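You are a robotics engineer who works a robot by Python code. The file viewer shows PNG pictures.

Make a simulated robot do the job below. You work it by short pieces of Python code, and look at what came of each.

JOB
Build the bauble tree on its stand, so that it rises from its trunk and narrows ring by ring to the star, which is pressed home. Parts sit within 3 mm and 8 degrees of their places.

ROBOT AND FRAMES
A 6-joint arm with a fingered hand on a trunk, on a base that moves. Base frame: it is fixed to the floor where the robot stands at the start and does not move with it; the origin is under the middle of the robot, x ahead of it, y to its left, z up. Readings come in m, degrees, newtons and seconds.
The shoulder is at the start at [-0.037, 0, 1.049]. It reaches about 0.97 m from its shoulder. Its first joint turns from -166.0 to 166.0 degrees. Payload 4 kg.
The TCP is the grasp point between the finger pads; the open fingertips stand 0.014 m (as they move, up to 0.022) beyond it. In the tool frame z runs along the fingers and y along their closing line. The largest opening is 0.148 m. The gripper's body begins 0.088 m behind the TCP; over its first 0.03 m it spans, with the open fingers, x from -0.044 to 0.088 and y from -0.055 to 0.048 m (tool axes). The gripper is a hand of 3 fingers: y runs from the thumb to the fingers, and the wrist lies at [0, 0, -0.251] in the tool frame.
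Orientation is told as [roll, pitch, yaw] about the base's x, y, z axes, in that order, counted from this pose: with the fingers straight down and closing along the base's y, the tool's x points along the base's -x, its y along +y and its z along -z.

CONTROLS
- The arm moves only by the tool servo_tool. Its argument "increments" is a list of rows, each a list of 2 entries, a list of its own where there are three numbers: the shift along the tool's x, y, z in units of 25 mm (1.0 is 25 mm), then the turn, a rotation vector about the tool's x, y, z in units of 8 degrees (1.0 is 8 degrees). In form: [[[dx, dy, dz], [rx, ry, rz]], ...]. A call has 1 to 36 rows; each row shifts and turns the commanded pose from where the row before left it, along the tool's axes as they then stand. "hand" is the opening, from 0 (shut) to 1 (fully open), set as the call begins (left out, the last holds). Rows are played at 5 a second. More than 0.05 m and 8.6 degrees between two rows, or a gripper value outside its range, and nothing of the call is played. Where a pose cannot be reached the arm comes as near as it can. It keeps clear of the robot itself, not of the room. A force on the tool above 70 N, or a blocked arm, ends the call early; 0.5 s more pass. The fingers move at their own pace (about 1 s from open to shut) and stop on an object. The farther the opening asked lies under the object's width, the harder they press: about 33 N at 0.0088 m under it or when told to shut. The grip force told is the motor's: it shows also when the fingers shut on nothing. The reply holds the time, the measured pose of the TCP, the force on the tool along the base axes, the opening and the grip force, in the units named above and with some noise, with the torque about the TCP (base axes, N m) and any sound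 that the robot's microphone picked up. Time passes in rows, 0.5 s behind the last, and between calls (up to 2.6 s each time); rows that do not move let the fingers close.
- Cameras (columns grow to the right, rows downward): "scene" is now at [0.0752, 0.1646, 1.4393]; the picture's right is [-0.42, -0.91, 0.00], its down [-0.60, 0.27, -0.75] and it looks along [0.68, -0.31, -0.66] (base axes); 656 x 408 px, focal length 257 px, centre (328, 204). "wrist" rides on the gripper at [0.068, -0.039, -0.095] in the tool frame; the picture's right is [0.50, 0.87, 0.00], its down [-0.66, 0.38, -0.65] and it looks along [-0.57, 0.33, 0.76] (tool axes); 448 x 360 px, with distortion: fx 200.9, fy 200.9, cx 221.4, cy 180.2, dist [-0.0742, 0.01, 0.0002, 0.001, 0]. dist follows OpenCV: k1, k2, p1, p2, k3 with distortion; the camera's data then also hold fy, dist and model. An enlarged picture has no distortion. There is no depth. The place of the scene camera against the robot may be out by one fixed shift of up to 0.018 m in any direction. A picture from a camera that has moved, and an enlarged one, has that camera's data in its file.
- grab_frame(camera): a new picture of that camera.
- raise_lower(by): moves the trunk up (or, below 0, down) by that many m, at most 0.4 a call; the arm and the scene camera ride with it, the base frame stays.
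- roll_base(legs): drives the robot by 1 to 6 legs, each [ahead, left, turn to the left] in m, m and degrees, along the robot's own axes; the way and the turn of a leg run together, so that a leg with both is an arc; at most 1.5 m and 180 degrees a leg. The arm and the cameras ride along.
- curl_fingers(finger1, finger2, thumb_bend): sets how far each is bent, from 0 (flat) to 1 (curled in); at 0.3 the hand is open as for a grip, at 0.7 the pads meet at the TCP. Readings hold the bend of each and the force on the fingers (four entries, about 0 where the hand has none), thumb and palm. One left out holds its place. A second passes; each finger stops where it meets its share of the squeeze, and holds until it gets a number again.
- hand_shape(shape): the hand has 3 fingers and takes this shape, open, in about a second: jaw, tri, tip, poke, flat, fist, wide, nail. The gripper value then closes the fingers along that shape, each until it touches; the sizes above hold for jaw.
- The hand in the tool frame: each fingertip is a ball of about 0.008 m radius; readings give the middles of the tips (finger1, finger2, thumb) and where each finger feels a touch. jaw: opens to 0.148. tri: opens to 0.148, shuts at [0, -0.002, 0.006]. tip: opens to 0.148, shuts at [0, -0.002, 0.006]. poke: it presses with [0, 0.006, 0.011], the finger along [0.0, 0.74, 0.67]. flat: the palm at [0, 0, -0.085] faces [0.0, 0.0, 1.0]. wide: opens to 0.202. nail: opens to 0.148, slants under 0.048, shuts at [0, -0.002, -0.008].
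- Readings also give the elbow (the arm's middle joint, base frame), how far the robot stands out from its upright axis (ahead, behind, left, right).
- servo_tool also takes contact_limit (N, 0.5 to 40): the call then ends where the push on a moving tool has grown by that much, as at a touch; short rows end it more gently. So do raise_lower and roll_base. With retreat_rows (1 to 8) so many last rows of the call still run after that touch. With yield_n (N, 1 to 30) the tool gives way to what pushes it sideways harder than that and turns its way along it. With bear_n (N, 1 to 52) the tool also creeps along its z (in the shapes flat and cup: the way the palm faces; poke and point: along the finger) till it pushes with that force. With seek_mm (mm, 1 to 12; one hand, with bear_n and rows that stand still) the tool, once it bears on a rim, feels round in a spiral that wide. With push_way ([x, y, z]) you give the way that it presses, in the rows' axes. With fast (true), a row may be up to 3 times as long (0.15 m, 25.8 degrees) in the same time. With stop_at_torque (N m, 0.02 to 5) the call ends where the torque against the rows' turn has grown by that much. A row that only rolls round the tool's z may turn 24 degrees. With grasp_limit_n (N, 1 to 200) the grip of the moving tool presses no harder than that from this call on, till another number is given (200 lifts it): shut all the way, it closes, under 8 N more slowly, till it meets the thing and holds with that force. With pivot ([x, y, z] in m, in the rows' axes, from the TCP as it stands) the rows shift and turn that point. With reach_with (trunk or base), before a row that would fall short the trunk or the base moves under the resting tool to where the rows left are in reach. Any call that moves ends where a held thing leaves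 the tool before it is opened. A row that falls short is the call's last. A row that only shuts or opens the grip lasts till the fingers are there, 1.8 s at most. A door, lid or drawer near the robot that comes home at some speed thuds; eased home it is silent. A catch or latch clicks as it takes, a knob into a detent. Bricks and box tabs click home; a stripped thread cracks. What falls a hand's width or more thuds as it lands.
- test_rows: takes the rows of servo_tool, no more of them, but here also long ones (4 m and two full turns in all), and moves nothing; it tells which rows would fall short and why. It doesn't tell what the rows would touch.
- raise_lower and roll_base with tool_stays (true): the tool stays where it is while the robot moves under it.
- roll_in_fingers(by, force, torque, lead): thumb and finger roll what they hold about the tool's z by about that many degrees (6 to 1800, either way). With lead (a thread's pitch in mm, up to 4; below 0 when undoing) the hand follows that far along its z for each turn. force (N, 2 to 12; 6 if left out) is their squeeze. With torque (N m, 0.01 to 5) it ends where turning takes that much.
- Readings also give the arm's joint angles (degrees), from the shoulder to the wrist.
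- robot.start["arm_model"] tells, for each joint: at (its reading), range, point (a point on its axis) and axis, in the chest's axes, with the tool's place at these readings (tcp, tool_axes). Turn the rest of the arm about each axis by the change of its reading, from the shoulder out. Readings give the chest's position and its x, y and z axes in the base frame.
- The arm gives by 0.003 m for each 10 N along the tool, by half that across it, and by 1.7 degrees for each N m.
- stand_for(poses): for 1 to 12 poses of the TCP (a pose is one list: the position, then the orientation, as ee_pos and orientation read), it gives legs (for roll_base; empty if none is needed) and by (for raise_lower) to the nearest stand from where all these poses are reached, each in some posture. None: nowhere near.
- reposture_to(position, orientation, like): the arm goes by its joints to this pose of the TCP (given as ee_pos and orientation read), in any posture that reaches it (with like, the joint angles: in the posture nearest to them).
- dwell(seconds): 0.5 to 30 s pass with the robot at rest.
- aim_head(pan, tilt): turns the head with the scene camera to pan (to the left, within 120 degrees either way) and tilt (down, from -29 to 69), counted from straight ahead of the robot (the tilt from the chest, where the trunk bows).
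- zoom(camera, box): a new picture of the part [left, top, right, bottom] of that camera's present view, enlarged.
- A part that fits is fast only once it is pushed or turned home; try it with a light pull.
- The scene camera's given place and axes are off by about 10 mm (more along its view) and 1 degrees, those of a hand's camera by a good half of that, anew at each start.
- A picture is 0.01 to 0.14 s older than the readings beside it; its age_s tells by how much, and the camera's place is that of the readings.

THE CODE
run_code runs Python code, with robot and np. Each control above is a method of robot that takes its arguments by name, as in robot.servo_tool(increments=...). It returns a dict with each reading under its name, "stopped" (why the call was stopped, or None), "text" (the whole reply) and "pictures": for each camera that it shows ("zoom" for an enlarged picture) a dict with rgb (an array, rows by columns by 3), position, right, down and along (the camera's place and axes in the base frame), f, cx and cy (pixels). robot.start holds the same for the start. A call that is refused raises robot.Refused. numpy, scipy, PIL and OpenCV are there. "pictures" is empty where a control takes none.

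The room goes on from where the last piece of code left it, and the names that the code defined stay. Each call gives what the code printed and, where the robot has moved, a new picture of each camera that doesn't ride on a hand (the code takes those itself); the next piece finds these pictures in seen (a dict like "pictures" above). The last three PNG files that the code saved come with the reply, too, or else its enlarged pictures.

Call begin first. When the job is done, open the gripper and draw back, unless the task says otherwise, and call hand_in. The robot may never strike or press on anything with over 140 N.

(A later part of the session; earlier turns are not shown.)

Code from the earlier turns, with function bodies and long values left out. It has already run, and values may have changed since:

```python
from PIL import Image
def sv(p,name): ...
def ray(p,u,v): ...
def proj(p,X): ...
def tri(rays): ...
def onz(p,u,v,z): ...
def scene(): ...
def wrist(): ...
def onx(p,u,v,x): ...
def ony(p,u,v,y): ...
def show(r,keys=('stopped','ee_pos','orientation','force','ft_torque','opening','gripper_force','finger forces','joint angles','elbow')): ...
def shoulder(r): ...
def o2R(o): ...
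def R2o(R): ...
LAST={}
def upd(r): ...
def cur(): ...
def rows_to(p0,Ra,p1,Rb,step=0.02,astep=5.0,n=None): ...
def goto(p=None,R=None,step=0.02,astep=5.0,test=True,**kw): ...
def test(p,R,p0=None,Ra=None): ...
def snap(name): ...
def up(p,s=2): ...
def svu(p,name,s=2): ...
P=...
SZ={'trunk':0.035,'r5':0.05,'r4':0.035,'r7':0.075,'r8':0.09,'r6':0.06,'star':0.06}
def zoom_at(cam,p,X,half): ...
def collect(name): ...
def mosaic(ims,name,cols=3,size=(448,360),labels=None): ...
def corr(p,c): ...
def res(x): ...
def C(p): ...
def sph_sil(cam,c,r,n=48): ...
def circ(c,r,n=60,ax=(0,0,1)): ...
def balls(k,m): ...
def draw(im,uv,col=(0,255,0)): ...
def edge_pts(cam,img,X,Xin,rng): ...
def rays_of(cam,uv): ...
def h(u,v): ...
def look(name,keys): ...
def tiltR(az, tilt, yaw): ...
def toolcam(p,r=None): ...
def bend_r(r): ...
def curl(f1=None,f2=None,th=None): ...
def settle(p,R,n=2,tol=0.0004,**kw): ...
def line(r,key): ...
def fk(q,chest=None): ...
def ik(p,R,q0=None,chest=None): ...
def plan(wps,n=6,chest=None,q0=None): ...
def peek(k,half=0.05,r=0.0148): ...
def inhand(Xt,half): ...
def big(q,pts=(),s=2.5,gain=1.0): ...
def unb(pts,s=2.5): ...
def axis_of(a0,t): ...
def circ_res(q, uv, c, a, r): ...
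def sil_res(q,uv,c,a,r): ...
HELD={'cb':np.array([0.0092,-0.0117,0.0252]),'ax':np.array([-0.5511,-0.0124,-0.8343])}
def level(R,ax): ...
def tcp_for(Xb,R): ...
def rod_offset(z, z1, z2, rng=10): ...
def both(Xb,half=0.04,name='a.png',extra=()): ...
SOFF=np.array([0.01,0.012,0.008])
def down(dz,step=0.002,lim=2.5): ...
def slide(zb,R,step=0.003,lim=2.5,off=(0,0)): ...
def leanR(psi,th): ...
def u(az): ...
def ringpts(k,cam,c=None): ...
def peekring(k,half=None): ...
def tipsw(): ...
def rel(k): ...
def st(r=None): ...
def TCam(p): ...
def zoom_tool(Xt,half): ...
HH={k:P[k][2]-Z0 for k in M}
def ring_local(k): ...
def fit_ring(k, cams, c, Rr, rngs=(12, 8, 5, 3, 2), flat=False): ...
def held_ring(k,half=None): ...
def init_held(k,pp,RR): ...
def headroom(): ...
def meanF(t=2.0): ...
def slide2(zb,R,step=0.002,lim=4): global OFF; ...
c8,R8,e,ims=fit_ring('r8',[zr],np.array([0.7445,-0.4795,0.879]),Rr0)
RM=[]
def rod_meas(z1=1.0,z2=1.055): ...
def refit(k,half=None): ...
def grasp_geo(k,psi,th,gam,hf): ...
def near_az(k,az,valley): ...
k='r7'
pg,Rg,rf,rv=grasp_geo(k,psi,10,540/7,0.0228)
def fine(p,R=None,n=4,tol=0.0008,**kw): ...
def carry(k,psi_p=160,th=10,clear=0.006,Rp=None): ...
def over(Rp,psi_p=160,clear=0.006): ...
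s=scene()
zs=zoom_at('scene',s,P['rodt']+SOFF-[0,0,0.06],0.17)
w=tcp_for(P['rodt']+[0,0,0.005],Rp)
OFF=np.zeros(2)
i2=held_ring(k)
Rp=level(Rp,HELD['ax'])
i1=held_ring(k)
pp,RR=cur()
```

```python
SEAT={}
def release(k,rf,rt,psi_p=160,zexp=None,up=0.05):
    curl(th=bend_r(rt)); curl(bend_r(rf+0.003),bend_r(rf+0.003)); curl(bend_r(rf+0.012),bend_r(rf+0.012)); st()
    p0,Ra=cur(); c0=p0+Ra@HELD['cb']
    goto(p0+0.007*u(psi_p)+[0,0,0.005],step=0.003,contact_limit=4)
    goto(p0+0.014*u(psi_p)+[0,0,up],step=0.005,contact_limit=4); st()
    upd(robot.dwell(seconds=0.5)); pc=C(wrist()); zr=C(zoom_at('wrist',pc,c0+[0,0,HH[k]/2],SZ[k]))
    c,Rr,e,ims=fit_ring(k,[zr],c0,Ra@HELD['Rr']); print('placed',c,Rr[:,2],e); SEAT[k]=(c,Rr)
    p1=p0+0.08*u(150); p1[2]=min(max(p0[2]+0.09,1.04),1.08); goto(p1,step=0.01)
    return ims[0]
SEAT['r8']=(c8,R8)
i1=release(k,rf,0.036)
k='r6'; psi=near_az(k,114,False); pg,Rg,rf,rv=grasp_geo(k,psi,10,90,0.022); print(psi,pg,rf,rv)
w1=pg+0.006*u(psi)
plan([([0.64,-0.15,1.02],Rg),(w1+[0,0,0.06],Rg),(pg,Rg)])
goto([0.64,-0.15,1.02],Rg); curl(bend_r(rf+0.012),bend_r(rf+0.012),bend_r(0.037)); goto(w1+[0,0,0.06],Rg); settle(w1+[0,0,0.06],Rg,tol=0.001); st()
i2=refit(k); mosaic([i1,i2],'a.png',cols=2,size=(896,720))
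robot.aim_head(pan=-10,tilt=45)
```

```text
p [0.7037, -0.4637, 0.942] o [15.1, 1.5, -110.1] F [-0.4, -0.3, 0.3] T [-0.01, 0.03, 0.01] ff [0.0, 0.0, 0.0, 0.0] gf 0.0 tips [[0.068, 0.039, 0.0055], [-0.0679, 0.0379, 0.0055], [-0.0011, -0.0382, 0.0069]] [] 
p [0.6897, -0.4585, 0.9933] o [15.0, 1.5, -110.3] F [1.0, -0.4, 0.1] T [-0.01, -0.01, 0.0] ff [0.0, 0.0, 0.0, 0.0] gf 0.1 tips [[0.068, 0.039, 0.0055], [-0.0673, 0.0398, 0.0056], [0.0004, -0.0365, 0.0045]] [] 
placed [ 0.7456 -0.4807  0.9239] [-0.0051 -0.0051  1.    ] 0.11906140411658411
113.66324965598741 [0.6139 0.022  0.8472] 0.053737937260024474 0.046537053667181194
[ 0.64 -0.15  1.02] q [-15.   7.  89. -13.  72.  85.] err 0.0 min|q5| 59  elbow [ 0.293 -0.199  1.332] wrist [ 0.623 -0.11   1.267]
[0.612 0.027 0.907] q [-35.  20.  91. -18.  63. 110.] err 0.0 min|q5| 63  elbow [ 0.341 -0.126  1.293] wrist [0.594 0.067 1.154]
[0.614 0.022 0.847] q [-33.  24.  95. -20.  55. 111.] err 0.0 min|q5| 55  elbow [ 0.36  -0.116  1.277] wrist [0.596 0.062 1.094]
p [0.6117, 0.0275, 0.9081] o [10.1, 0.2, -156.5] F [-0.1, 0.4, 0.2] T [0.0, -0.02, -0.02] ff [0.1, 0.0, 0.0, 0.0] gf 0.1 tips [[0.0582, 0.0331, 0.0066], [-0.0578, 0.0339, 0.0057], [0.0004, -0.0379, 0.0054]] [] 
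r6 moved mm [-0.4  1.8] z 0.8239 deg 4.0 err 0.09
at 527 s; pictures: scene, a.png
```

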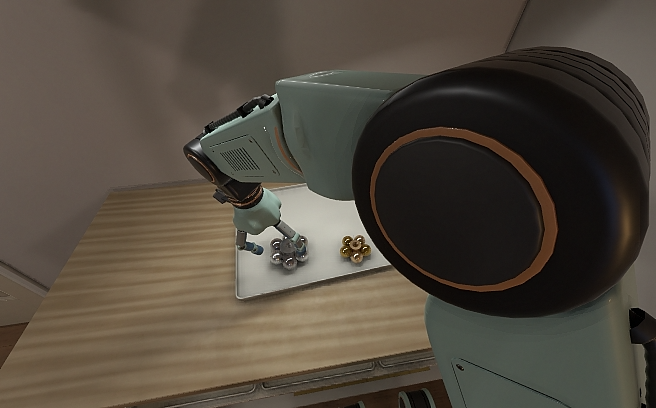

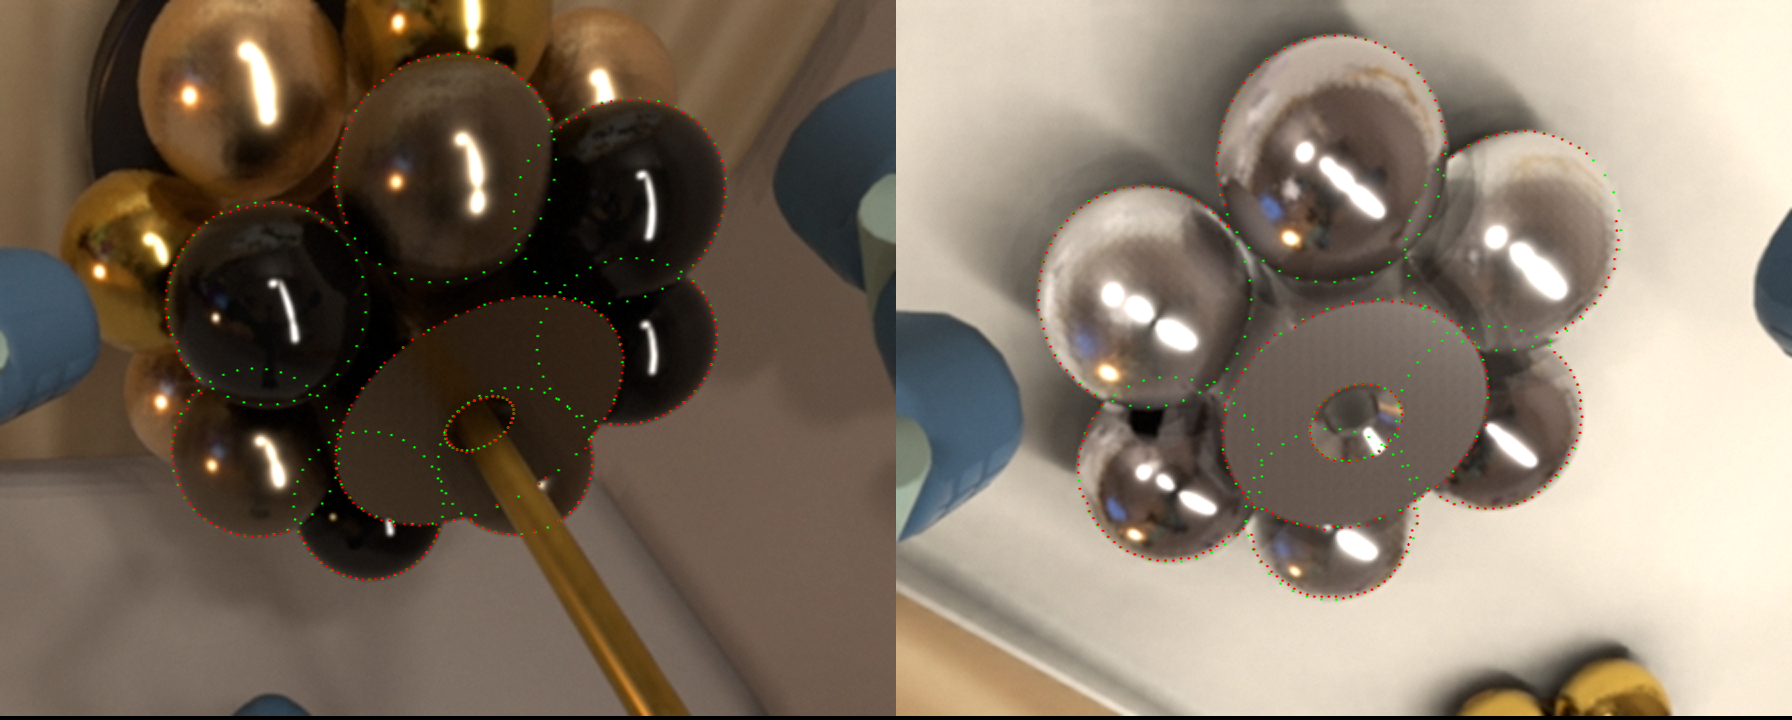

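```python
def descend(k,psi,pg,Rg,rf,back):
    w1=pg+back*u(psi)
    goto(w1+[0,0,0.035],Rg,step=0.004,contact_limit=3); settle(w1+[0,0,0.035],Rg,tol=0.0008)
    goto(w1+[0,0,0.004],Rg,step=0.002,contact_limit=3); upd(robot.dwell(seconds=0.5)); fine(w1+[0,0,0.001],n=2,tol=0.001,contact_limit=3); st(); rel(k)
    curl(bend_r(rf+0.008),bend_r(rf+0.008))
    fine(pg+0.001*u(psi),contact_limit=3)
    curl(bend_r(rf+0.003),bend_r(rf+0.003)); st(); rel(k)
psi=near_az(k,114,False); pg,Rg,rf,rv=grasp_geo(k,psi,10,90,0.0222)
descend(k,psi,pg,Rg,rf,0.006)
```

```text
p [0.6083, 0.029, 0.8476] o [9.8, 0.0, -152.2] F [0.3, -0.3, 0.1] T [0.03, -0.04, 0.01] ff [0.1, 0.1, 0.1, 0.0] gf 0.0 tips [[0.0582, 0.0331, 0.0066], [-0.0578, 0.0339, 0.0057], [0.0004, -0.0379, 0.0054]] [] 
  az 28.6 r 0.0580 h 0.0227 gaps [0.0159 0.0168]
  az 207.6 r 0.0580 h 0.0238 gaps [0.0165 0.0166]
  az 117.6 r 0.0710 h 0.0118 gaps [0.0196 0.0448]
p [0.6119, 0.0222, 0.8495] o [9.8, 0.0, -152.2] F [0.0, 0.0, -0.2] T [-0.03, -0.03, 0.02] ff [0.1, 0.0, 0.0, 0.0] gf 0.1 tips [[0.0509, 0.0307, 0.0063], [-0.0509, 0.0285, 0.0056], [0.0004, -0.0379, 0.0054]] [] 
  az 22.8 r 0.0509 h 0.0245 gaps [0.0084 0.0139]
  az 210.2 r 0.0511 h 0.0248 gaps [0.0099 0.0127]
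  az 117.6 r 0.0633 h 0.0137 gaps [0.0118 0.0381]
at 544 s; pictures: scene
```

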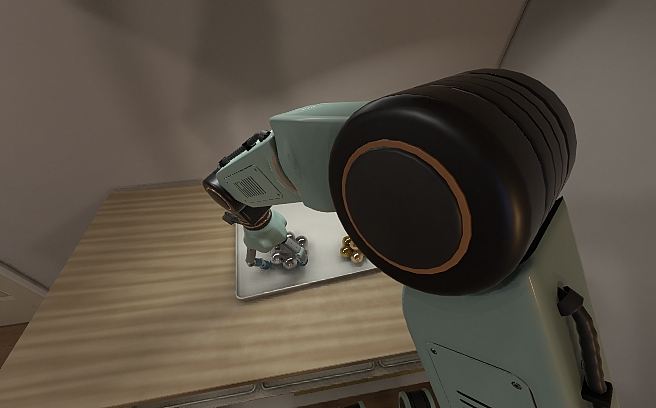

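```python
print(pg)
def nudge(p,n=5,tz=0.0007,txy=0.0013):
    for i in range(n):
        p0,Ra=cur(); e=p-p0
        if abs(e[2])<tz and np.hypot(*e[:2])<txy: break
        goto(p0+0.6*e,step=0.002,contact_limit=3); upd(robot.dwell(seconds=0.5))
    print('left mm',((p-cur()[0])*1000).round(1))
nudge(pg+0.001*u(psi)); rel(k)
def close_on(k,rf,rts):
    for d in (0.0005,-0.001,-0.0025,-0.004):
        curl(bend_r(rf+d),bend_r(rf+d)); st()
        if min(LAST['finger forces'][:2])>1.5: break
    for rr in rts:
        curl(th=bend_r(rr)); st()
        if LAST['finger forces'][4]>1: break
    rel(k); return d
d=close_on(k,rf,(0.034,0.032,0.030,0.028,0.026))
```

```text
[0.6118 0.0229 0.8474]
left mm [ 0.7 -0.   0.5]
  az 25.0 r 0.0504 h 0.0219 gaps [0.0086 0.0117]
  az 208.0 r 0.0515 h 0.0222 gaps [0.0109 0.0112]
  az 118.0 r 0.0653 h 0.0111 gaps [0.0142 0.0399]
p [0.6106, 0.0238, 0.8469] o [9.8, 0.0, -152.2] F [-0.5, -0.5, 0.0] T [0.01, -0.02, -0.04] ff [0.1, 0.0, 0.1, 0.0] gf 0.0 tips [[0.0492, 0.0279, 0.0069], [-0.0491, 0.0282, 0.0059], [0.0004, -0.0379, 0.0054]] [] 
p [0.6107, 0.0237, 0.8469] o [9.8, 0.0, -152.2] F [0.2, -1.3, 0.3] T [0.01, -0.02, -0.05] ff [0.1, 0.2, 0.0, 0.0] gf 0.3 tips [[0.0481, 0.0277, 0.0052], [-0.0475, 0.0278, 0.0066], [0.0004, -0.0379, 0.0054]] [] 
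p [0.6106, 0.0236, 0.8471] o [9.8, -0.1, -152.1] F [-0.8, -0.3, 1.1] T [0.0, 0.0, -0.02] ff [3.5, 4.0, 0.1, 0.0] gf 3.8 tips [[0.0461, 0.0251, 0.0067], [-0.045, 0.0253, 0.0061], [0.0004, -0.0379, 0.0054]] ['touch: [[0.0417, 0.0248, 0.0078], [-0.041, 0.0236, 0.0075], -]'] 
p [0.6106, 0.0238, 0.8467] o [9.8, -0.1, -152.2] F [0.0, -0.2, 1.1] T [0.07, 0.01, -0.03] ff [2.5, 2.4, 0.0, 0.1] gf 2.1 tips [[0.0449, 0.0278, 0.0046], [-0.0468, 0.0274, 0.006], [-0.0002, -0.0366, 0.0059]] ['touch: [[0.0413, 0.0272, 0.0064], [-0.0431, 0.0275, 0.0072], -]'] 
p [0.6105, 0.0238, 0.847] o [9.9, -0.1, -152.2] F [0.6, -0.3, 0.9] T [-0.01, 0.04, -0.02] ff [2.7, 3.5, 0.3, 0.0] gf 3.7 tips [[0.0474, 0.0267, 0.006], [-0.0447, 0.0245, 0.0059], [-0.0001, -0.0339, 0.0062]] ['touch: [[0.0412, 0.0248, 0.0076], [-0.0411, 0.024, 0.0074], [-0.0004, -0.0276, 0.006]]'] 
p [0.6106, 0.0238, 0.8468] o [9.8, -0.1, -152.2] F [-0.5, 0.0, 0.1] T [-0.03, 0.0, 0.0] ff [3.5, 2.4, 1.9, 0.1] gf 4.1 tips [[0.0446, 0.0264, 0.0063], [-0.047, 0.0289, 0.0067], [0.0002, -0.03, 0.0055]] ['touch: [[0.0409, 0.025, 0.0063], [-0.0417, 0.0277, 0.0069], [0.0001, -0.024, 0.0053]]'] 
  az 30.1 r 0.0440 h 0.0210 gaps [0.0042 0.0071]
  az 208.7 r 0.0476 h 0.0212 gaps [0.0074 0.0086]
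  az 118.2 r 0.0575 h 0.0123 gaps [0.0063 0.0333]
at 551 s; pictures: scene
```

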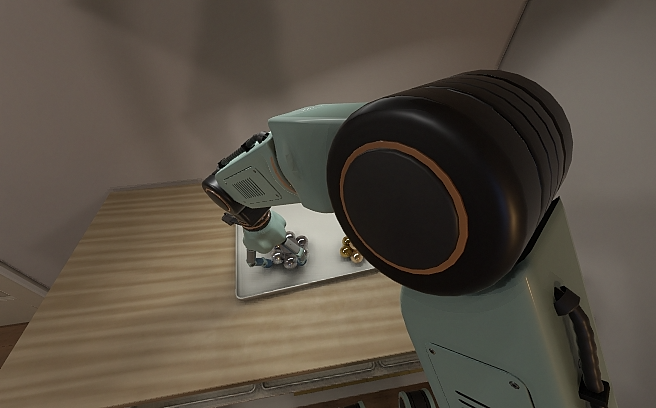

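```python
def firm_lift(k,rf,d):
    p0,Ra=cur(); init_held(k,p0,Ra)
    curl(bend_r(rf+d),bend_r(rf+d)); st()
    goto(p0+[0,0,0.010],step=0.001); upd(robot.dwell(seconds=2)); st()
    i1=held_ring(k); upd(robot.dwell(seconds=6)); st(); i2=held_ring(k)
    mosaic([i1,i2],'a.png',cols=2,size=(896,720))
firm_lift(k,rf,d-0.0025)
```

```text
p [0.6106, 0.024, 0.847] o [9.8, -0.1, -152.2] F [0.9, 0.6, 0.1] T [-0.01, -0.02, 0.05] ff [3.8, 3.4, 1.1, 0.0] gf 4.4 tips [[0.0458, 0.0284, 0.0062], [-0.0447, 0.0287, 0.0057], [0.0002, -0.03, 0.0055]] ['touch: [[0.042, 0.026, 0.0059], [-0.0409, 0.0283, 0.0061], [-0.0008, -0.0231, 0.0048]]'] 
p [0.6121, 0.0232, 0.8569] o [9.8, 0.0, -152.1] F [0.2, 0.4, -0.8] T [0.01, -0.01, 0.01] ff [6.0, 5.0, 2.2, 0.1] gf 6.7 tips [[0.0442, 0.0251, 0.0061], [-0.0466, 0.0279, 0.006], [0.0003, -0.031, 0.0058]] ['touch: [[0.038, 0.0249, 0.0062], [-0.0438, 0.027, 0.007], [-0.0006, -0.0249, 0.0049]]'] 
in hand [-0.0016  0.0228  0.0261] ax [-0.0223  0.1836 -0.9827] err 0.10 moved mm [-2.2 -1.8 -1.2] deg [ 0.8  1.4 -1.1]
p [0.6121, 0.0232, 0.8569] o [9.8, 0.0, -152.1] F [0.4, -0.8, -0.7] T [0.02, -0.03, 0.06] ff [6.0, 4.9, 2.2, 0.0] gf 6.3 tips [[0.0442, 0.0251, 0.0061], [-0.0466, 0.0279, 0.006], [0.0003, -0.031, 0.0058]] ['touch: [[0.0393, 0.0251, 0.006], [-0.043, 0.027, 0.0076], [-0.0014, -0.0251, 0.0048]]'] 
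in hand [-0.0014  0.0224  0.0258] ax [-0.0258  0.186  -0.9822] err 0.08 moved mm [ 0.2 -0.4 -0.4] deg [ 0.1  0.2 -0.2]
at 562 s; pictures: scene, a.png
```

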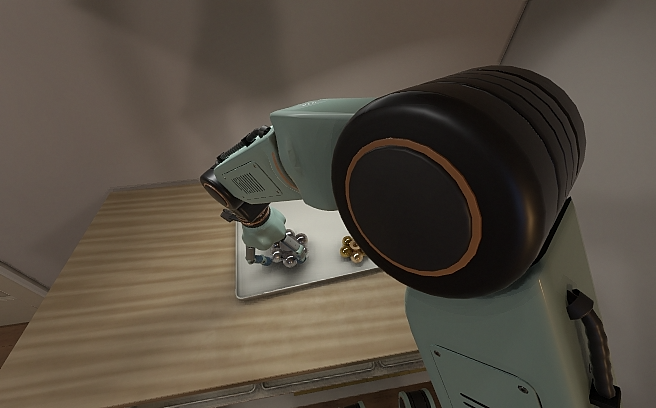

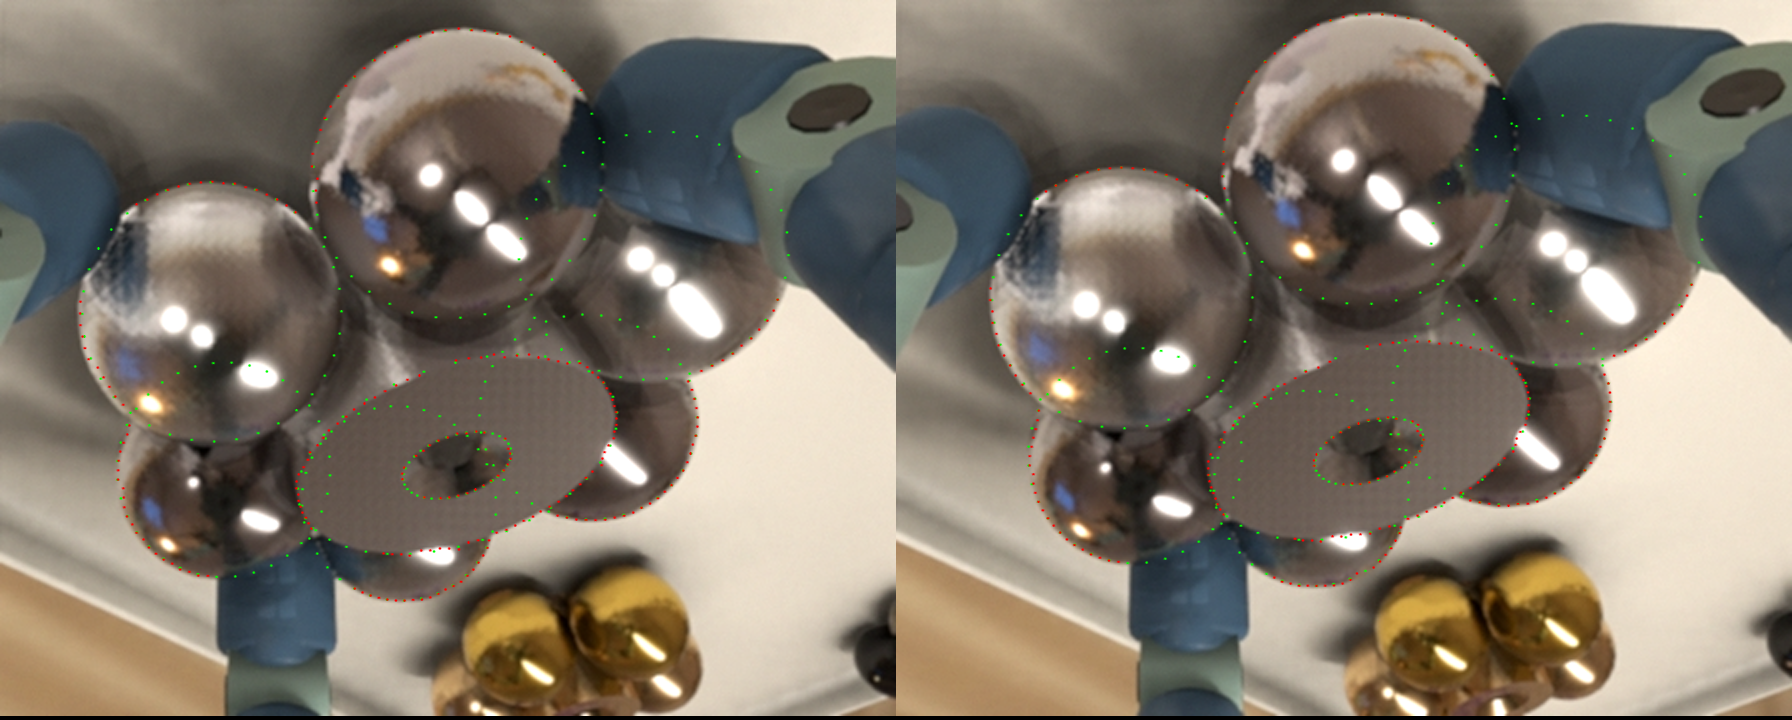

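```python
curl(bend_r(rf+d-0.0045),bend_r(rf+d-0.0045)); upd(robot.dwell(seconds=1.5)); st(); i1=held_ring(k)
Rp=carry(k,clear=0.005); i1=held_ring(k); Rp=level(Rp,HELD['ax'])
w=tcp_for(P['rodt']+[0,0,0.005],Rp); print('wrist will be',w-0.251*Rp[:,2])
robot.aim_head(pan=-42,tilt=20); i2=rod_meas(0.975,1.01)
Image.fromarray(i1).save('a.png')
```

```text
p [0.6121, 0.0232, 0.8569] o [9.8, 0.0, -152.1] F [0.8, -0.3, -1.5] T [0.0, 0.01, -0.03] ff [7.2, 7.8, 5.7, 0.0] gf 10.9 tips [[0.0427, 0.0253, 0.0069], [-0.0466, 0.0261, 0.0069], [0.0006, -0.0316, 0.0061]] ['touch: [[0.0387, 0.0231, 0.0065], [-0.0427, 0.0223, 0.0078], [-0.0014, -0.0255, 0.0044]]'] 
in hand [-0.0015  0.0201  0.0265] ax [-0.0346  0.2124 -0.9766] err 0.09 moved mm [-0.1 -2.3  0.7] deg [1.6 0.3 1. ]
[0.612 0.023 0.97 ] q [-35.  16.  86. -17.  71. 103.] err 0.0 min|q5| 58  elbow [ 0.323 -0.139  1.308] wrist [0.592 0.061 1.217]
[ 0.62 -0.24  1.06] q [-1. -4. 97. -7. 65. 23.] err 0.0 min|q5| 65  elbow [ 0.229 -0.219  1.354] wrist [ 0.573 -0.214  1.305]
[ 0.628 -0.435  1.094] q [28.  4. 82.  5. 71. -8.] err 0.0 min|q5| 65  elbow [ 0.272 -0.249  1.34 ] wrist [ 0.581 -0.409  1.339]
[ 0.722 -0.469  1.094] q [26. 22. 54.  4. 81. -6.] err 0.0 min|q5| 72  elbow [ 0.364 -0.298  1.282] wrist [ 0.675 -0.443  1.339]
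p [0.6276, -0.4356, 1.0939] o [12.5, -1.9, -110.0] F [-0.9, -0.5, -0.8] T [0.02, 0.03, 0.01] ff [8.9, 8.5, 4.3, 0.0] gf 10.9 tips [[0.041, 0.0261, 0.0064], [-0.0477, 0.0234, 0.0067], [0.001, -0.032, 0.0057]] ['touch: [[0.0377, 0.0236, 0.0071], [-0.0436, 0.0232, 0.0073], [-0.001, -0.027, 0.004]]'] 
in hand [-0.0026  0.0191  0.0269] ax [-0.0451  0.2271 -0.9728] err 0.10 moved mm [-1.1 -1.   0.4] deg [0.9 0.3 1.4]
wrist will be [ 0.673  -0.4383  1.3382]
n [0.64 0.77] off mm 2.05 sd 3.00 w 6.4
at 580 s; pictures: scene, a.png
```

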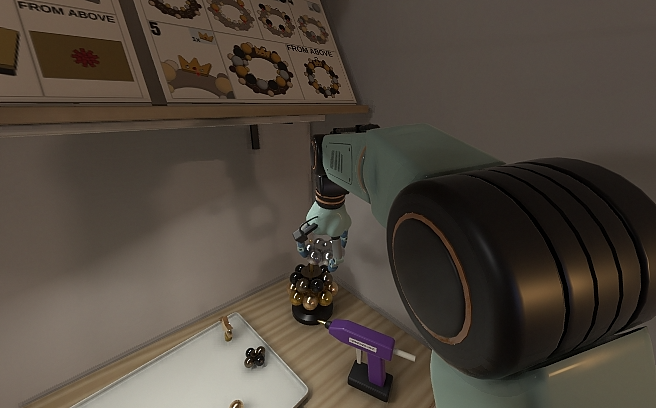

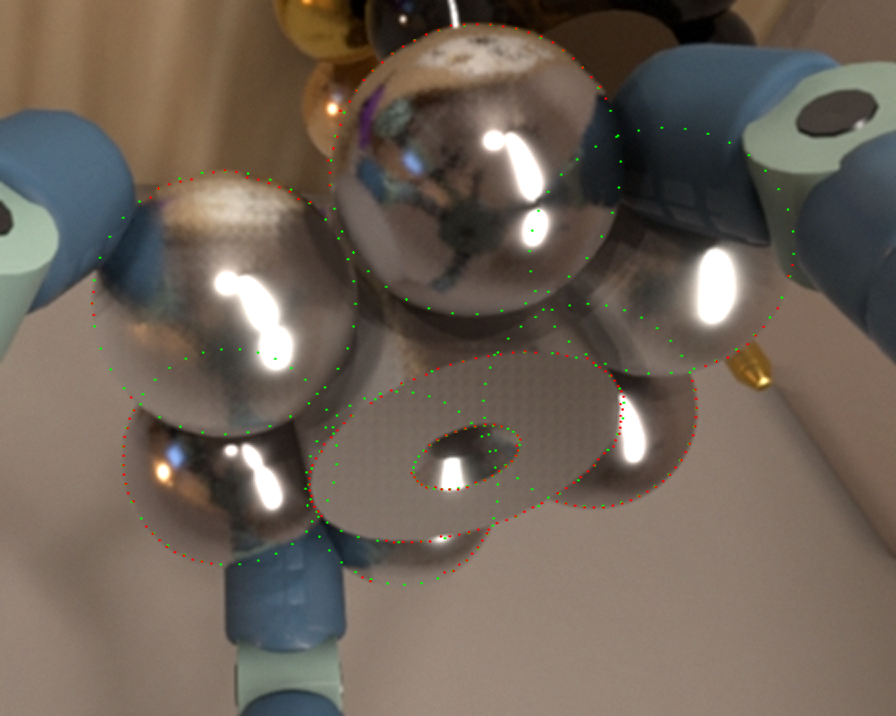

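```python
RM.pop()
def tipcheck():
    pc=C(wrist()); z=C(zoom_at('wrist',pc,P['rodt'],0.02)); im=z['rgb'].astype(np.uint8).copy()
    draw(im,proj(z,[P['rodt']-[0,0,d] for d in np.arange(0,0.03,0.003)])); draw(im,proj(z,circ(P['rodt']-[0,0,0.004],0.0036,16)),(255,0,0)); return im
i0=tipcheck()
over(Rp,clear=0.005); i1=held_ring(k); h1=np.clip(headroom(),0,255)
mosaic([i0,h1],'a.png',cols=2,size=(656,408))
```

```text
over [0.8 0.7 5.3] wrist [ 0.6746 -0.4373  1.3387] [0.5, -0.5, -0.9]
in hand [-0.0036  0.0206  0.0285] ax [-0.0478  0.2182 -0.9747] err 0.11 moved mm [-1.   1.5  1.6] deg [-0.5  0.1  0.1]
wrist [ 0.6746 -0.4373  1.3387] elbow [0.3649, -0.2955, 1.2841] chest [0.1131, -0.2197, 0.9936]
at 588 s; pictures: scene, a.png
```

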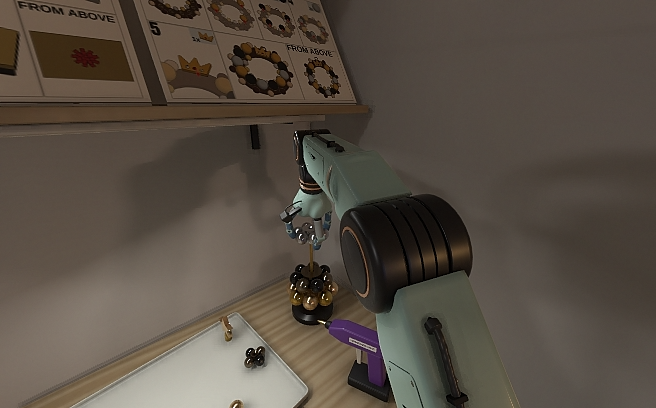

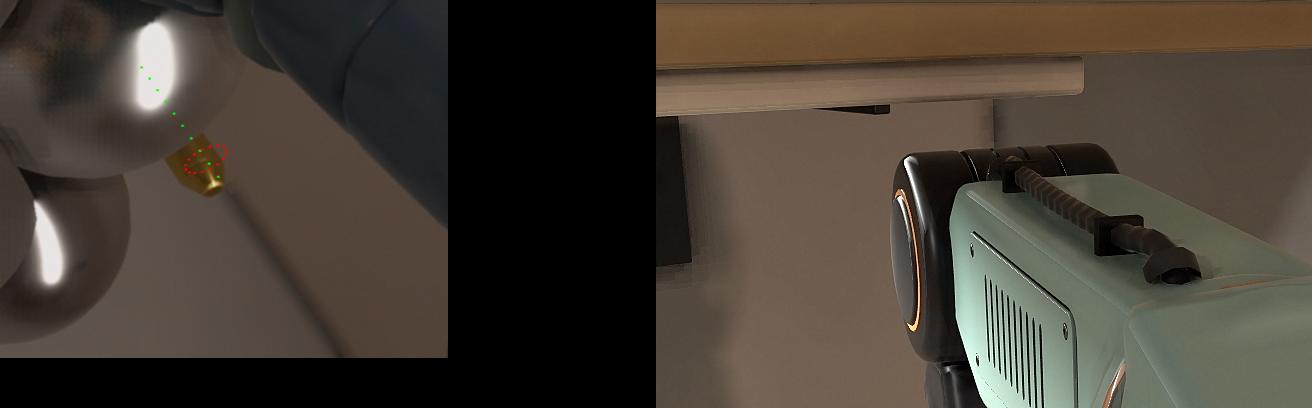

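```python
i1=held_ring(k); Rp=level(Rp,HELD['ax']); OFF=np.array([-0.0004,-0.0004])
w=tcp_for(P['rodt']+[*OFF,0.004],Rp); fine(w,Rp,n=2,tol=0.001,contact_limit=3)
for zb in (1.065,1.057,1.047,1.035):
    if slide2(zb,Rp,step=0.001,lim=3): break
i2=held_ring(k); st(); mosaic([i1,i2],'a.png',cols=2,size=(896,720))
```

```text
in hand [-0.0039  0.0208  0.0288] ax [-0.0473  0.2159 -0.9753] err 0.13 moved mm [-0.3  0.3  0.3] deg [-0.1  0.  -0.3]
rel [-0.  -2.2 -2. ] z 1.0653 ax [ 0.005 -0.002] F [0.5, -0.2, 0.2] T [0.01, -0.01, -0.01] ff [9.2, 8.6, 0.0]
STOP stopped in row 8: the force on the tool changed by as much as was aske
rel [ 1.3  0.5 -6.6] z 1.0607 ax [ 0.005 -0.   ] F [0.5, -2.1, 0.7] T [-0.06, -0.05, -0.04] ff [8.8, 9.8, 0.1]
   OFF [ 0.5804 -0.5857]
in hand [-0.0052  0.0218  0.029 ] ax [-0.0549  0.208  -0.9766] err 0.11 moved mm [-1.2  1.   0.2] deg [-0.4  0.3  0.5]
p [0.723, -0.4656, 1.0842] o [12.2, -2.8, -110.2] F [0.5, -2.1, 0.7] T [-0.06, -0.05, -0.04] ff [8.8, 9.8, 3.4, 0.1] gf 10.9 tips [[0.0394, 0.027, 0.0056], [-0.049, 0.0234, 0.0062], [0.0002, -0.0318, 0.0051]] ['touch: [[0.0357, 0.0255, 0.0074], [-0.0448, 0.0231, 0.0078], [-0.0017, -0.0266, 0.0055]]']
at 596 s; pictures: scene, a.png
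```

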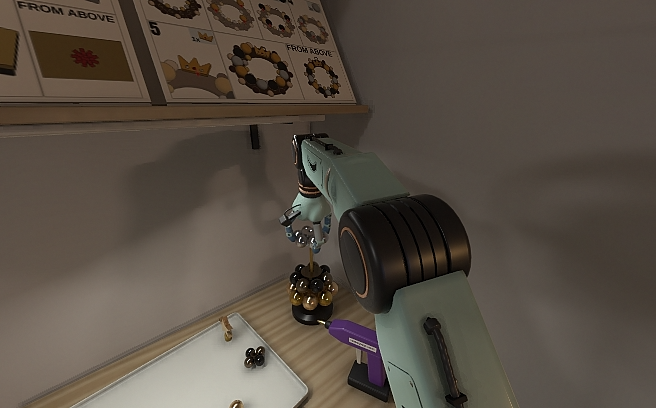

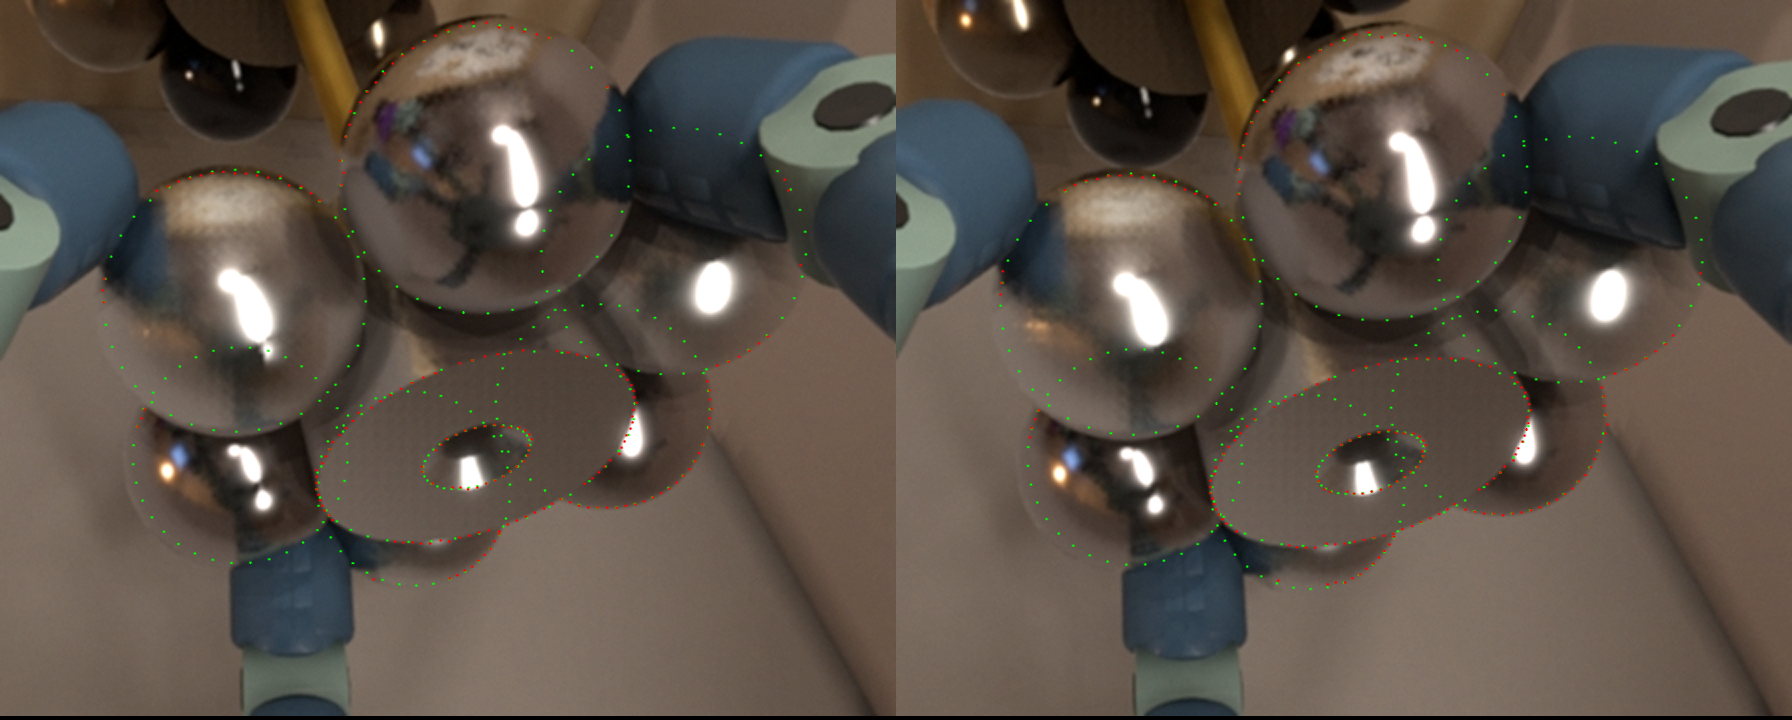

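```python
pp,RR=cur(); e=(pp+RR@HELD['cb']-P['rodt'])[:2]; print(e*1000, meanF()); OFF=e+np.array([-0.0003,-0.0017])
for zb in (1.056,1.047,1.035,1.015):
    if slide2(zb,Rp,step=0.001,lim=3.5) and LAST['force'][2]>2: break
i2=held_ring(k); st(); Image.fromarray(i2).save('a.png')
```

```text
[ 1.8091 -1.0042] (array([ 1.1, -2.1,  0.3]), array([-0.08, -0.06, -0.05]))
rel [  0.9  -1.6 -11.2] z 1.0561 ax [-0.007 -0.004] F [0.4, 0.4, -0.8] T [-0.04, -0.02, 0.01] ff [9.7, 8.8, 0.0]
rel [  1.9  -3.9 -19.9] z 1.0473 ax [-0.013 -0.006] F [0.9, -0.9, 1.3] T [-0.04, 0.02, 0.01] ff [8.5, 8.9, 0.0]
rel [  1.6  -2.9 -32.9] z 1.0343 ax [-0.013 -0.006] F [0.6, -0.1, 0.4] T [0.0, -0.03, 0.03] ff [8.6, 8.6, 0.0]
rel [  1.3  -2.2 -50.5] z 1.0168 ax [-0.01  -0.004] F [1.0, -1.2, -1.4] T [0.01, 0.02, -0.03] ff [8.8, 9.4, 0.0]
   OFF [ 1.6985 -2.8046]
in hand [-0.0036  0.0199  0.0283] ax [-0.0348  0.2281 -0.973 ] err 0.12 moved mm [ 1.6 -1.9 -0.7] deg [ 1.2 -1.1 -0.3]
p [0.7224, -0.4667, 1.0401] o [12.5, -2.7, -110.4] F [1.0, -1.2, -1.4] T [0.01, 0.02, -0.03] ff [8.8, 9.4, 4.4, 0.0] gf 11.3 tips [[0.0405, 0.0262, 0.007], [-0.0479, 0.025, 0.0075], [-0.0002, -0.0318, 0.0049]] ['touch: [[0.0371, 0.0225, 0.0077], [-0.0449, 0.0226, 0.0081], [-0.0001, -0.027, 0.0046]]']
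at 612 s; pictures: scene, a.png
```

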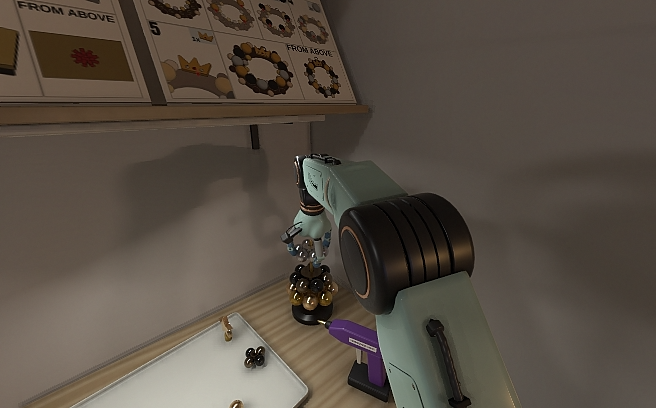

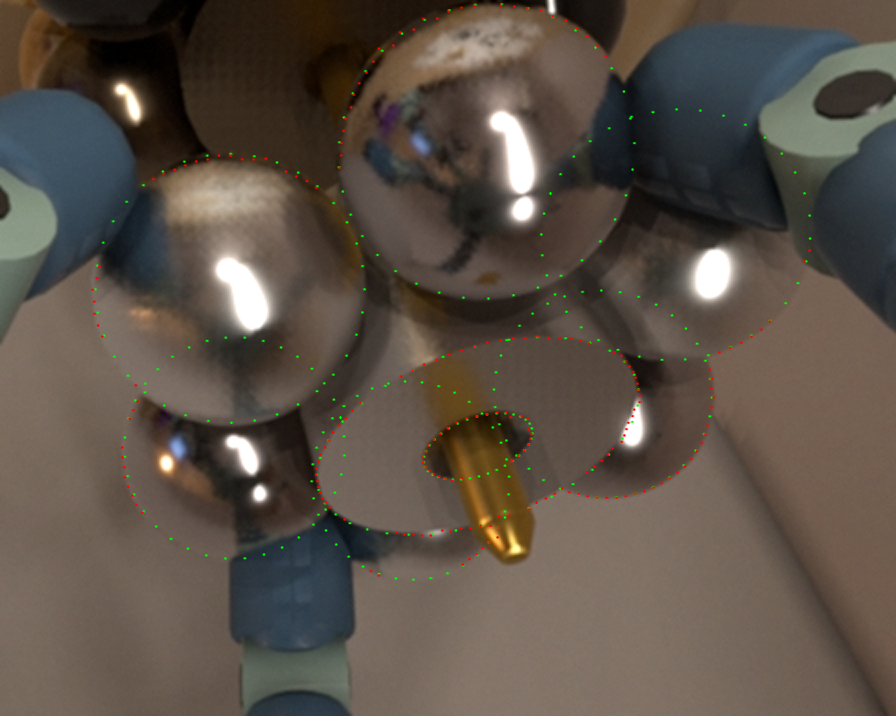

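```python
pp,RR=cur(); e=(pp+RR@HELD['cb']-P['rodt'])[:2]; print(e*1000); OFF=e+np.array([0.0004,-0.0005]); Rp=level(Rp,HELD['ax'])
for zb in (0.997,0.975):
    if slide2(zb,Rp,step=0.002,lim=4) and LAST['force'][2]>2: break
slide(0.956,Rp,step=0.001,lim=4,off=OFF); st(); i1=held_ring(k); pp,RR=cur(); print('seat',pp+RR@HELD['cb'],'expected',0.9239+HH['r7'])
Image.fromarray(i1).save('a.png')
```

```text
[-0.0626  0.0036]
rel [  0.6   0.1 -71.3] z 0.9960 ax [0.003 0.004] F [-0.4, 0.4, 0.1] T [0.02, 0.03, -0.01] ff [8.8, 8.4, 0.1]
rel [  0.7  -0.3 -91.5] z 0.9758 ax [0.004 0.006] F [-0.7, 0.5, 0.5] T [-0.02, 0.0, 0.04] ff [8.6, 8.4, 0.1]
STOP stopped in row 15: the force on the tool changed by as much as was ask
rel [  -1.2   -2.1 -104.3] z 0.9629 ax [ 0.004 -0.003] F [-0.1, -1.7, 0.3] T [-0.04, -0.04, -0.07] ff [7.6, 8.3, 0.0]
p [0.7209, -0.4692, 0.9859] o [12.9, -1.9, -110.0] F [-0.1, -1.7, 0.3] T [-0.04, -0.04, -0.07] ff [7.6, 8.3, 4.9, 0.0] gf 10.8 tips [[0.0429, 0.0241, 0.0049], [-0.0462, 0.0258, 0.007], [0.0002, -0.0325, 0.0072]] ['touch: [[0.0388, 0.0218, 0.0061], [-0.0418, 0.0229, 0.0077], [-0.0009, -0.0267, 0.006]]'] 
in hand [-0.0012  0.0189  0.0273] ax [-0.0406  0.2209 -0.9745] err 0.09 moved mm [ 2.4 -1.  -1. ] deg [-0.5  0.8 -2. ]
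seat [ 0.7433 -0.4794  0.9636] expected 0.9634187037623277
at 622 s; pictures: scene, a.png
```

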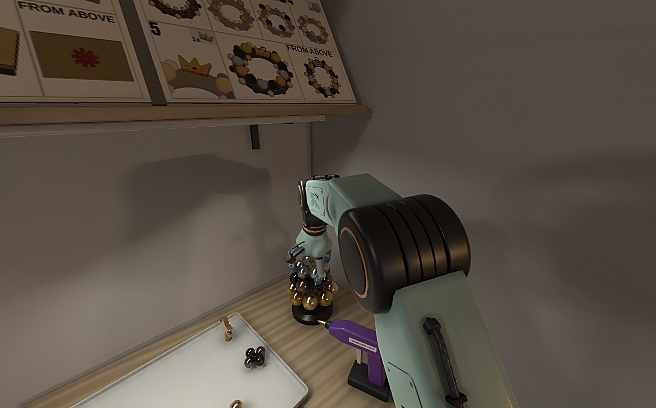

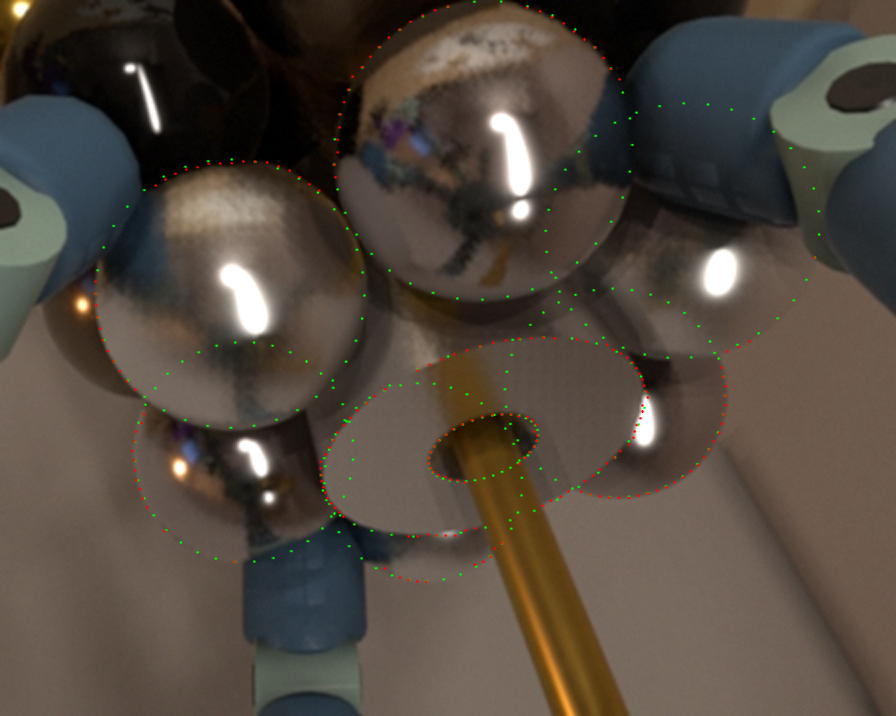

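```python
i1=release(k,rf,0.040)
k='r5'; TH=13; psi=near_az(k,139,True); pg,Rg,rf,rv=grasp_geo(k,psi,TH,72,0.0178); print(psi,pg,rf,rv)
w1=pg+0.008*u(psi)
plan([([0.62,-0.2,1.03],Rg),(w1+[0,0,0.06],Rg),(pg,Rg)])
goto([0.62,-0.2,1.03],Rg); curl(bend_r(rf+0.012),bend_r(rf+0.012),bend_r(0.010)); goto(w1+[0,0,0.06],Rg); settle(w1+[0,0,0.06],Rg,tol=0.001); st()
i2=refit(k); mosaic([i1,i2],'a.png',cols=2,size=(896,720))
robot.aim_head(pan=-25,tilt=45)
```

```text
p [0.7229, -0.4689, 0.9862] o [12.9, -2.0, -109.8] F [-0.3, 0.3, 0.0] T [-0.02, 0.01, 0.02] ff [0.1, 0.0, 0.0, 0.1] gf 0.1 tips [[0.0571, 0.0333, 0.0064], [-0.0574, 0.033, 0.0057], [0.0001, -0.041, 0.0062]] [] 
p [0.7095, -0.462, 1.0375] o [12.9, -2.0, -109.8] F [0.7, -0.9, -0.3] T [-0.02, -0.01, 0.01] ff [0.0, 0.1, 0.1, 0.0] gf 0.0 tips [[0.0579, 0.0332, 0.0055], [-0.0574, 0.033, 0.0057], [0.0001, -0.041, 0.0062]] [] 
placed [ 0.7454 -0.4787  0.9634] [-0.0013 -0.0054  1.    ] 0.08502029997968161
138.68815615068414 [ 0.5777 -0.1414  0.8432] 0.03952860486874526 0.03599341493361874
[ 0.62 -0.2   1.03] q [ -9.  -2.  99. -13.  63.  55.] err 0.0 min|q5| 63  elbow [ 0.242 -0.216  1.35 ] wrist [ 0.578 -0.163  1.274]
[ 0.572 -0.136  0.903] q [-19.   2. 118. -22.  45.  75.] err 0.0 min|q5| 45  elbow [ 0.262 -0.204  1.344] wrist [ 0.529 -0.099  1.147]
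[ 0.578 -0.141  0.843] q [-17.   8. 121. -25.  36.  79.] err 0.0 min|q5| 36  elbow [ 0.3   -0.192  1.328] wrist [ 0.535 -0.104  1.087]
p [0.5707, -0.137, 0.9039] o [13.3, 0.4, -131.7] F [0.2, 0.0, 0.0] T [-0.03, -0.02, -0.01] ff [0.0, 0.0, 0.0, 0.1] gf 0.1 tips [[0.0467, 0.0273, 0.0058], [-0.0451, 0.0263, 0.0057], [0.0, -0.0119, 0.0062]] [] 
r5 moved mm [ 0.1 -1.2] z 0.824 deg 0.2 err 0.06
at 641 s; pictures: scene, a.png
```

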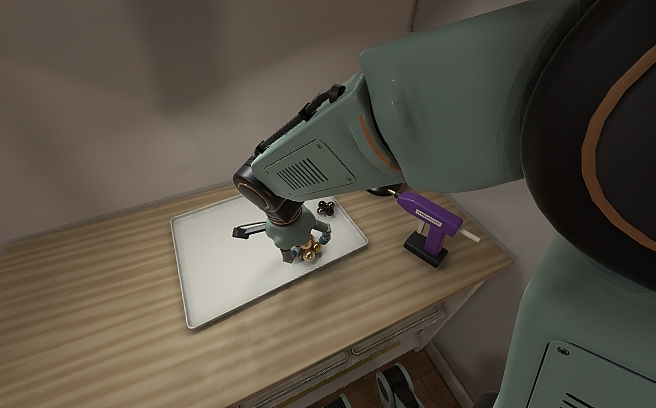

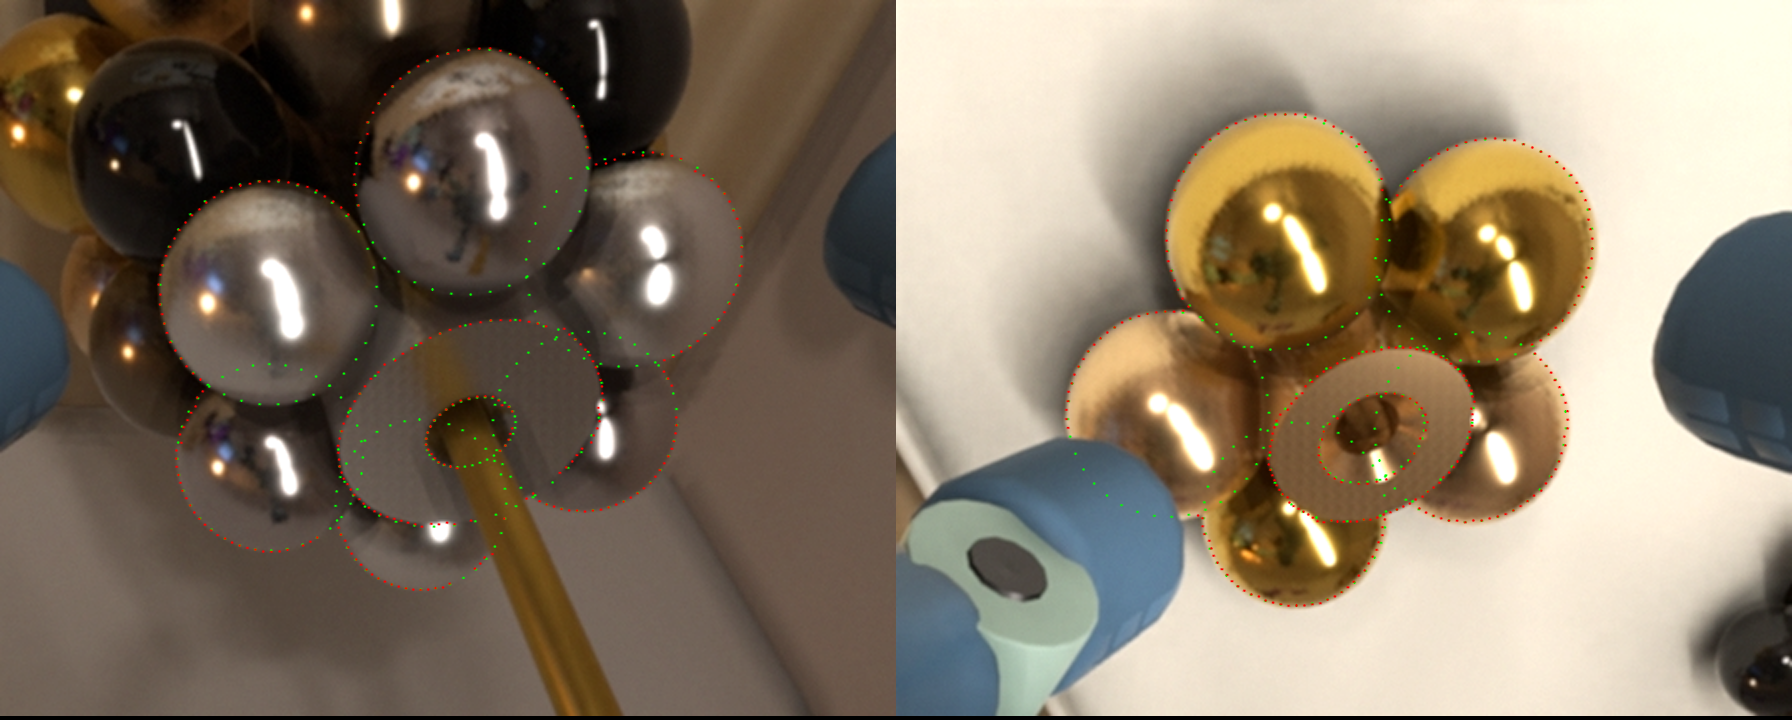

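```python
psi=near_az(k,139,True); pg,Rg,rf,rv=grasp_geo(k,psi,TH,72,0.0182)
descend(k,psi,pg,Rg,rf,0.008); nudge(pg+0.001*u(psi)); rel(k)
```

```text
p [0.571, -0.1369, 0.8456] o [13.1, 0.0, -130.9] F [-0.3, -0.3, 0.4] T [-0.01, 0.0, 0.02] ff [0.0, 0.0, 0.1, 0.1] gf 0.0 tips [[0.0467, 0.0273, 0.0058], [-0.0451, 0.0263, 0.0057], [0.0, -0.0119, 0.0062]] [] 
  az 64.2 r 0.0485 h 0.0221 gaps [0.0171 0.0192]
  az 212.2 r 0.0470 h 0.0220 gaps [0.0163 0.0174]
  az 139.0 r 0.0508 h 0.0129 gaps [0.0192 0.0192]
p [0.5771, -0.142, 0.8433] o [13.1, 0.0, -130.9] F [-0.2, -0.7, 0.3] T [0.0, 0.0, -0.03] ff [0.2, 0.1, 0.0, 0.0] gf 0.1 tips [[0.0375, 0.022, 0.0059], [-0.038, 0.0222, 0.0069], [0.0, -0.0119, 0.0062]] [] 
  az 63.7 r 0.0390 h 0.0185 gaps [0.0083 0.011 ]
  az 215.1 r 0.0389 h 0.0176 gaps [0.0076 0.0112]
  az 138.8 r 0.0428 h 0.0106 gaps [0.0125 0.0126]
left mm [-0.2 -0.   0.3]
  az 63.7 r 0.0390 h 0.0185 gaps [0.0083 0.011 ]
  az 215.1 r 0.0389 h 0.0176 gaps [0.0076 0.0112]
  az 138.8 r 0.0428 h 0.0106 gaps [0.0125 0.0126]
at 656 s; pictures: scene
```

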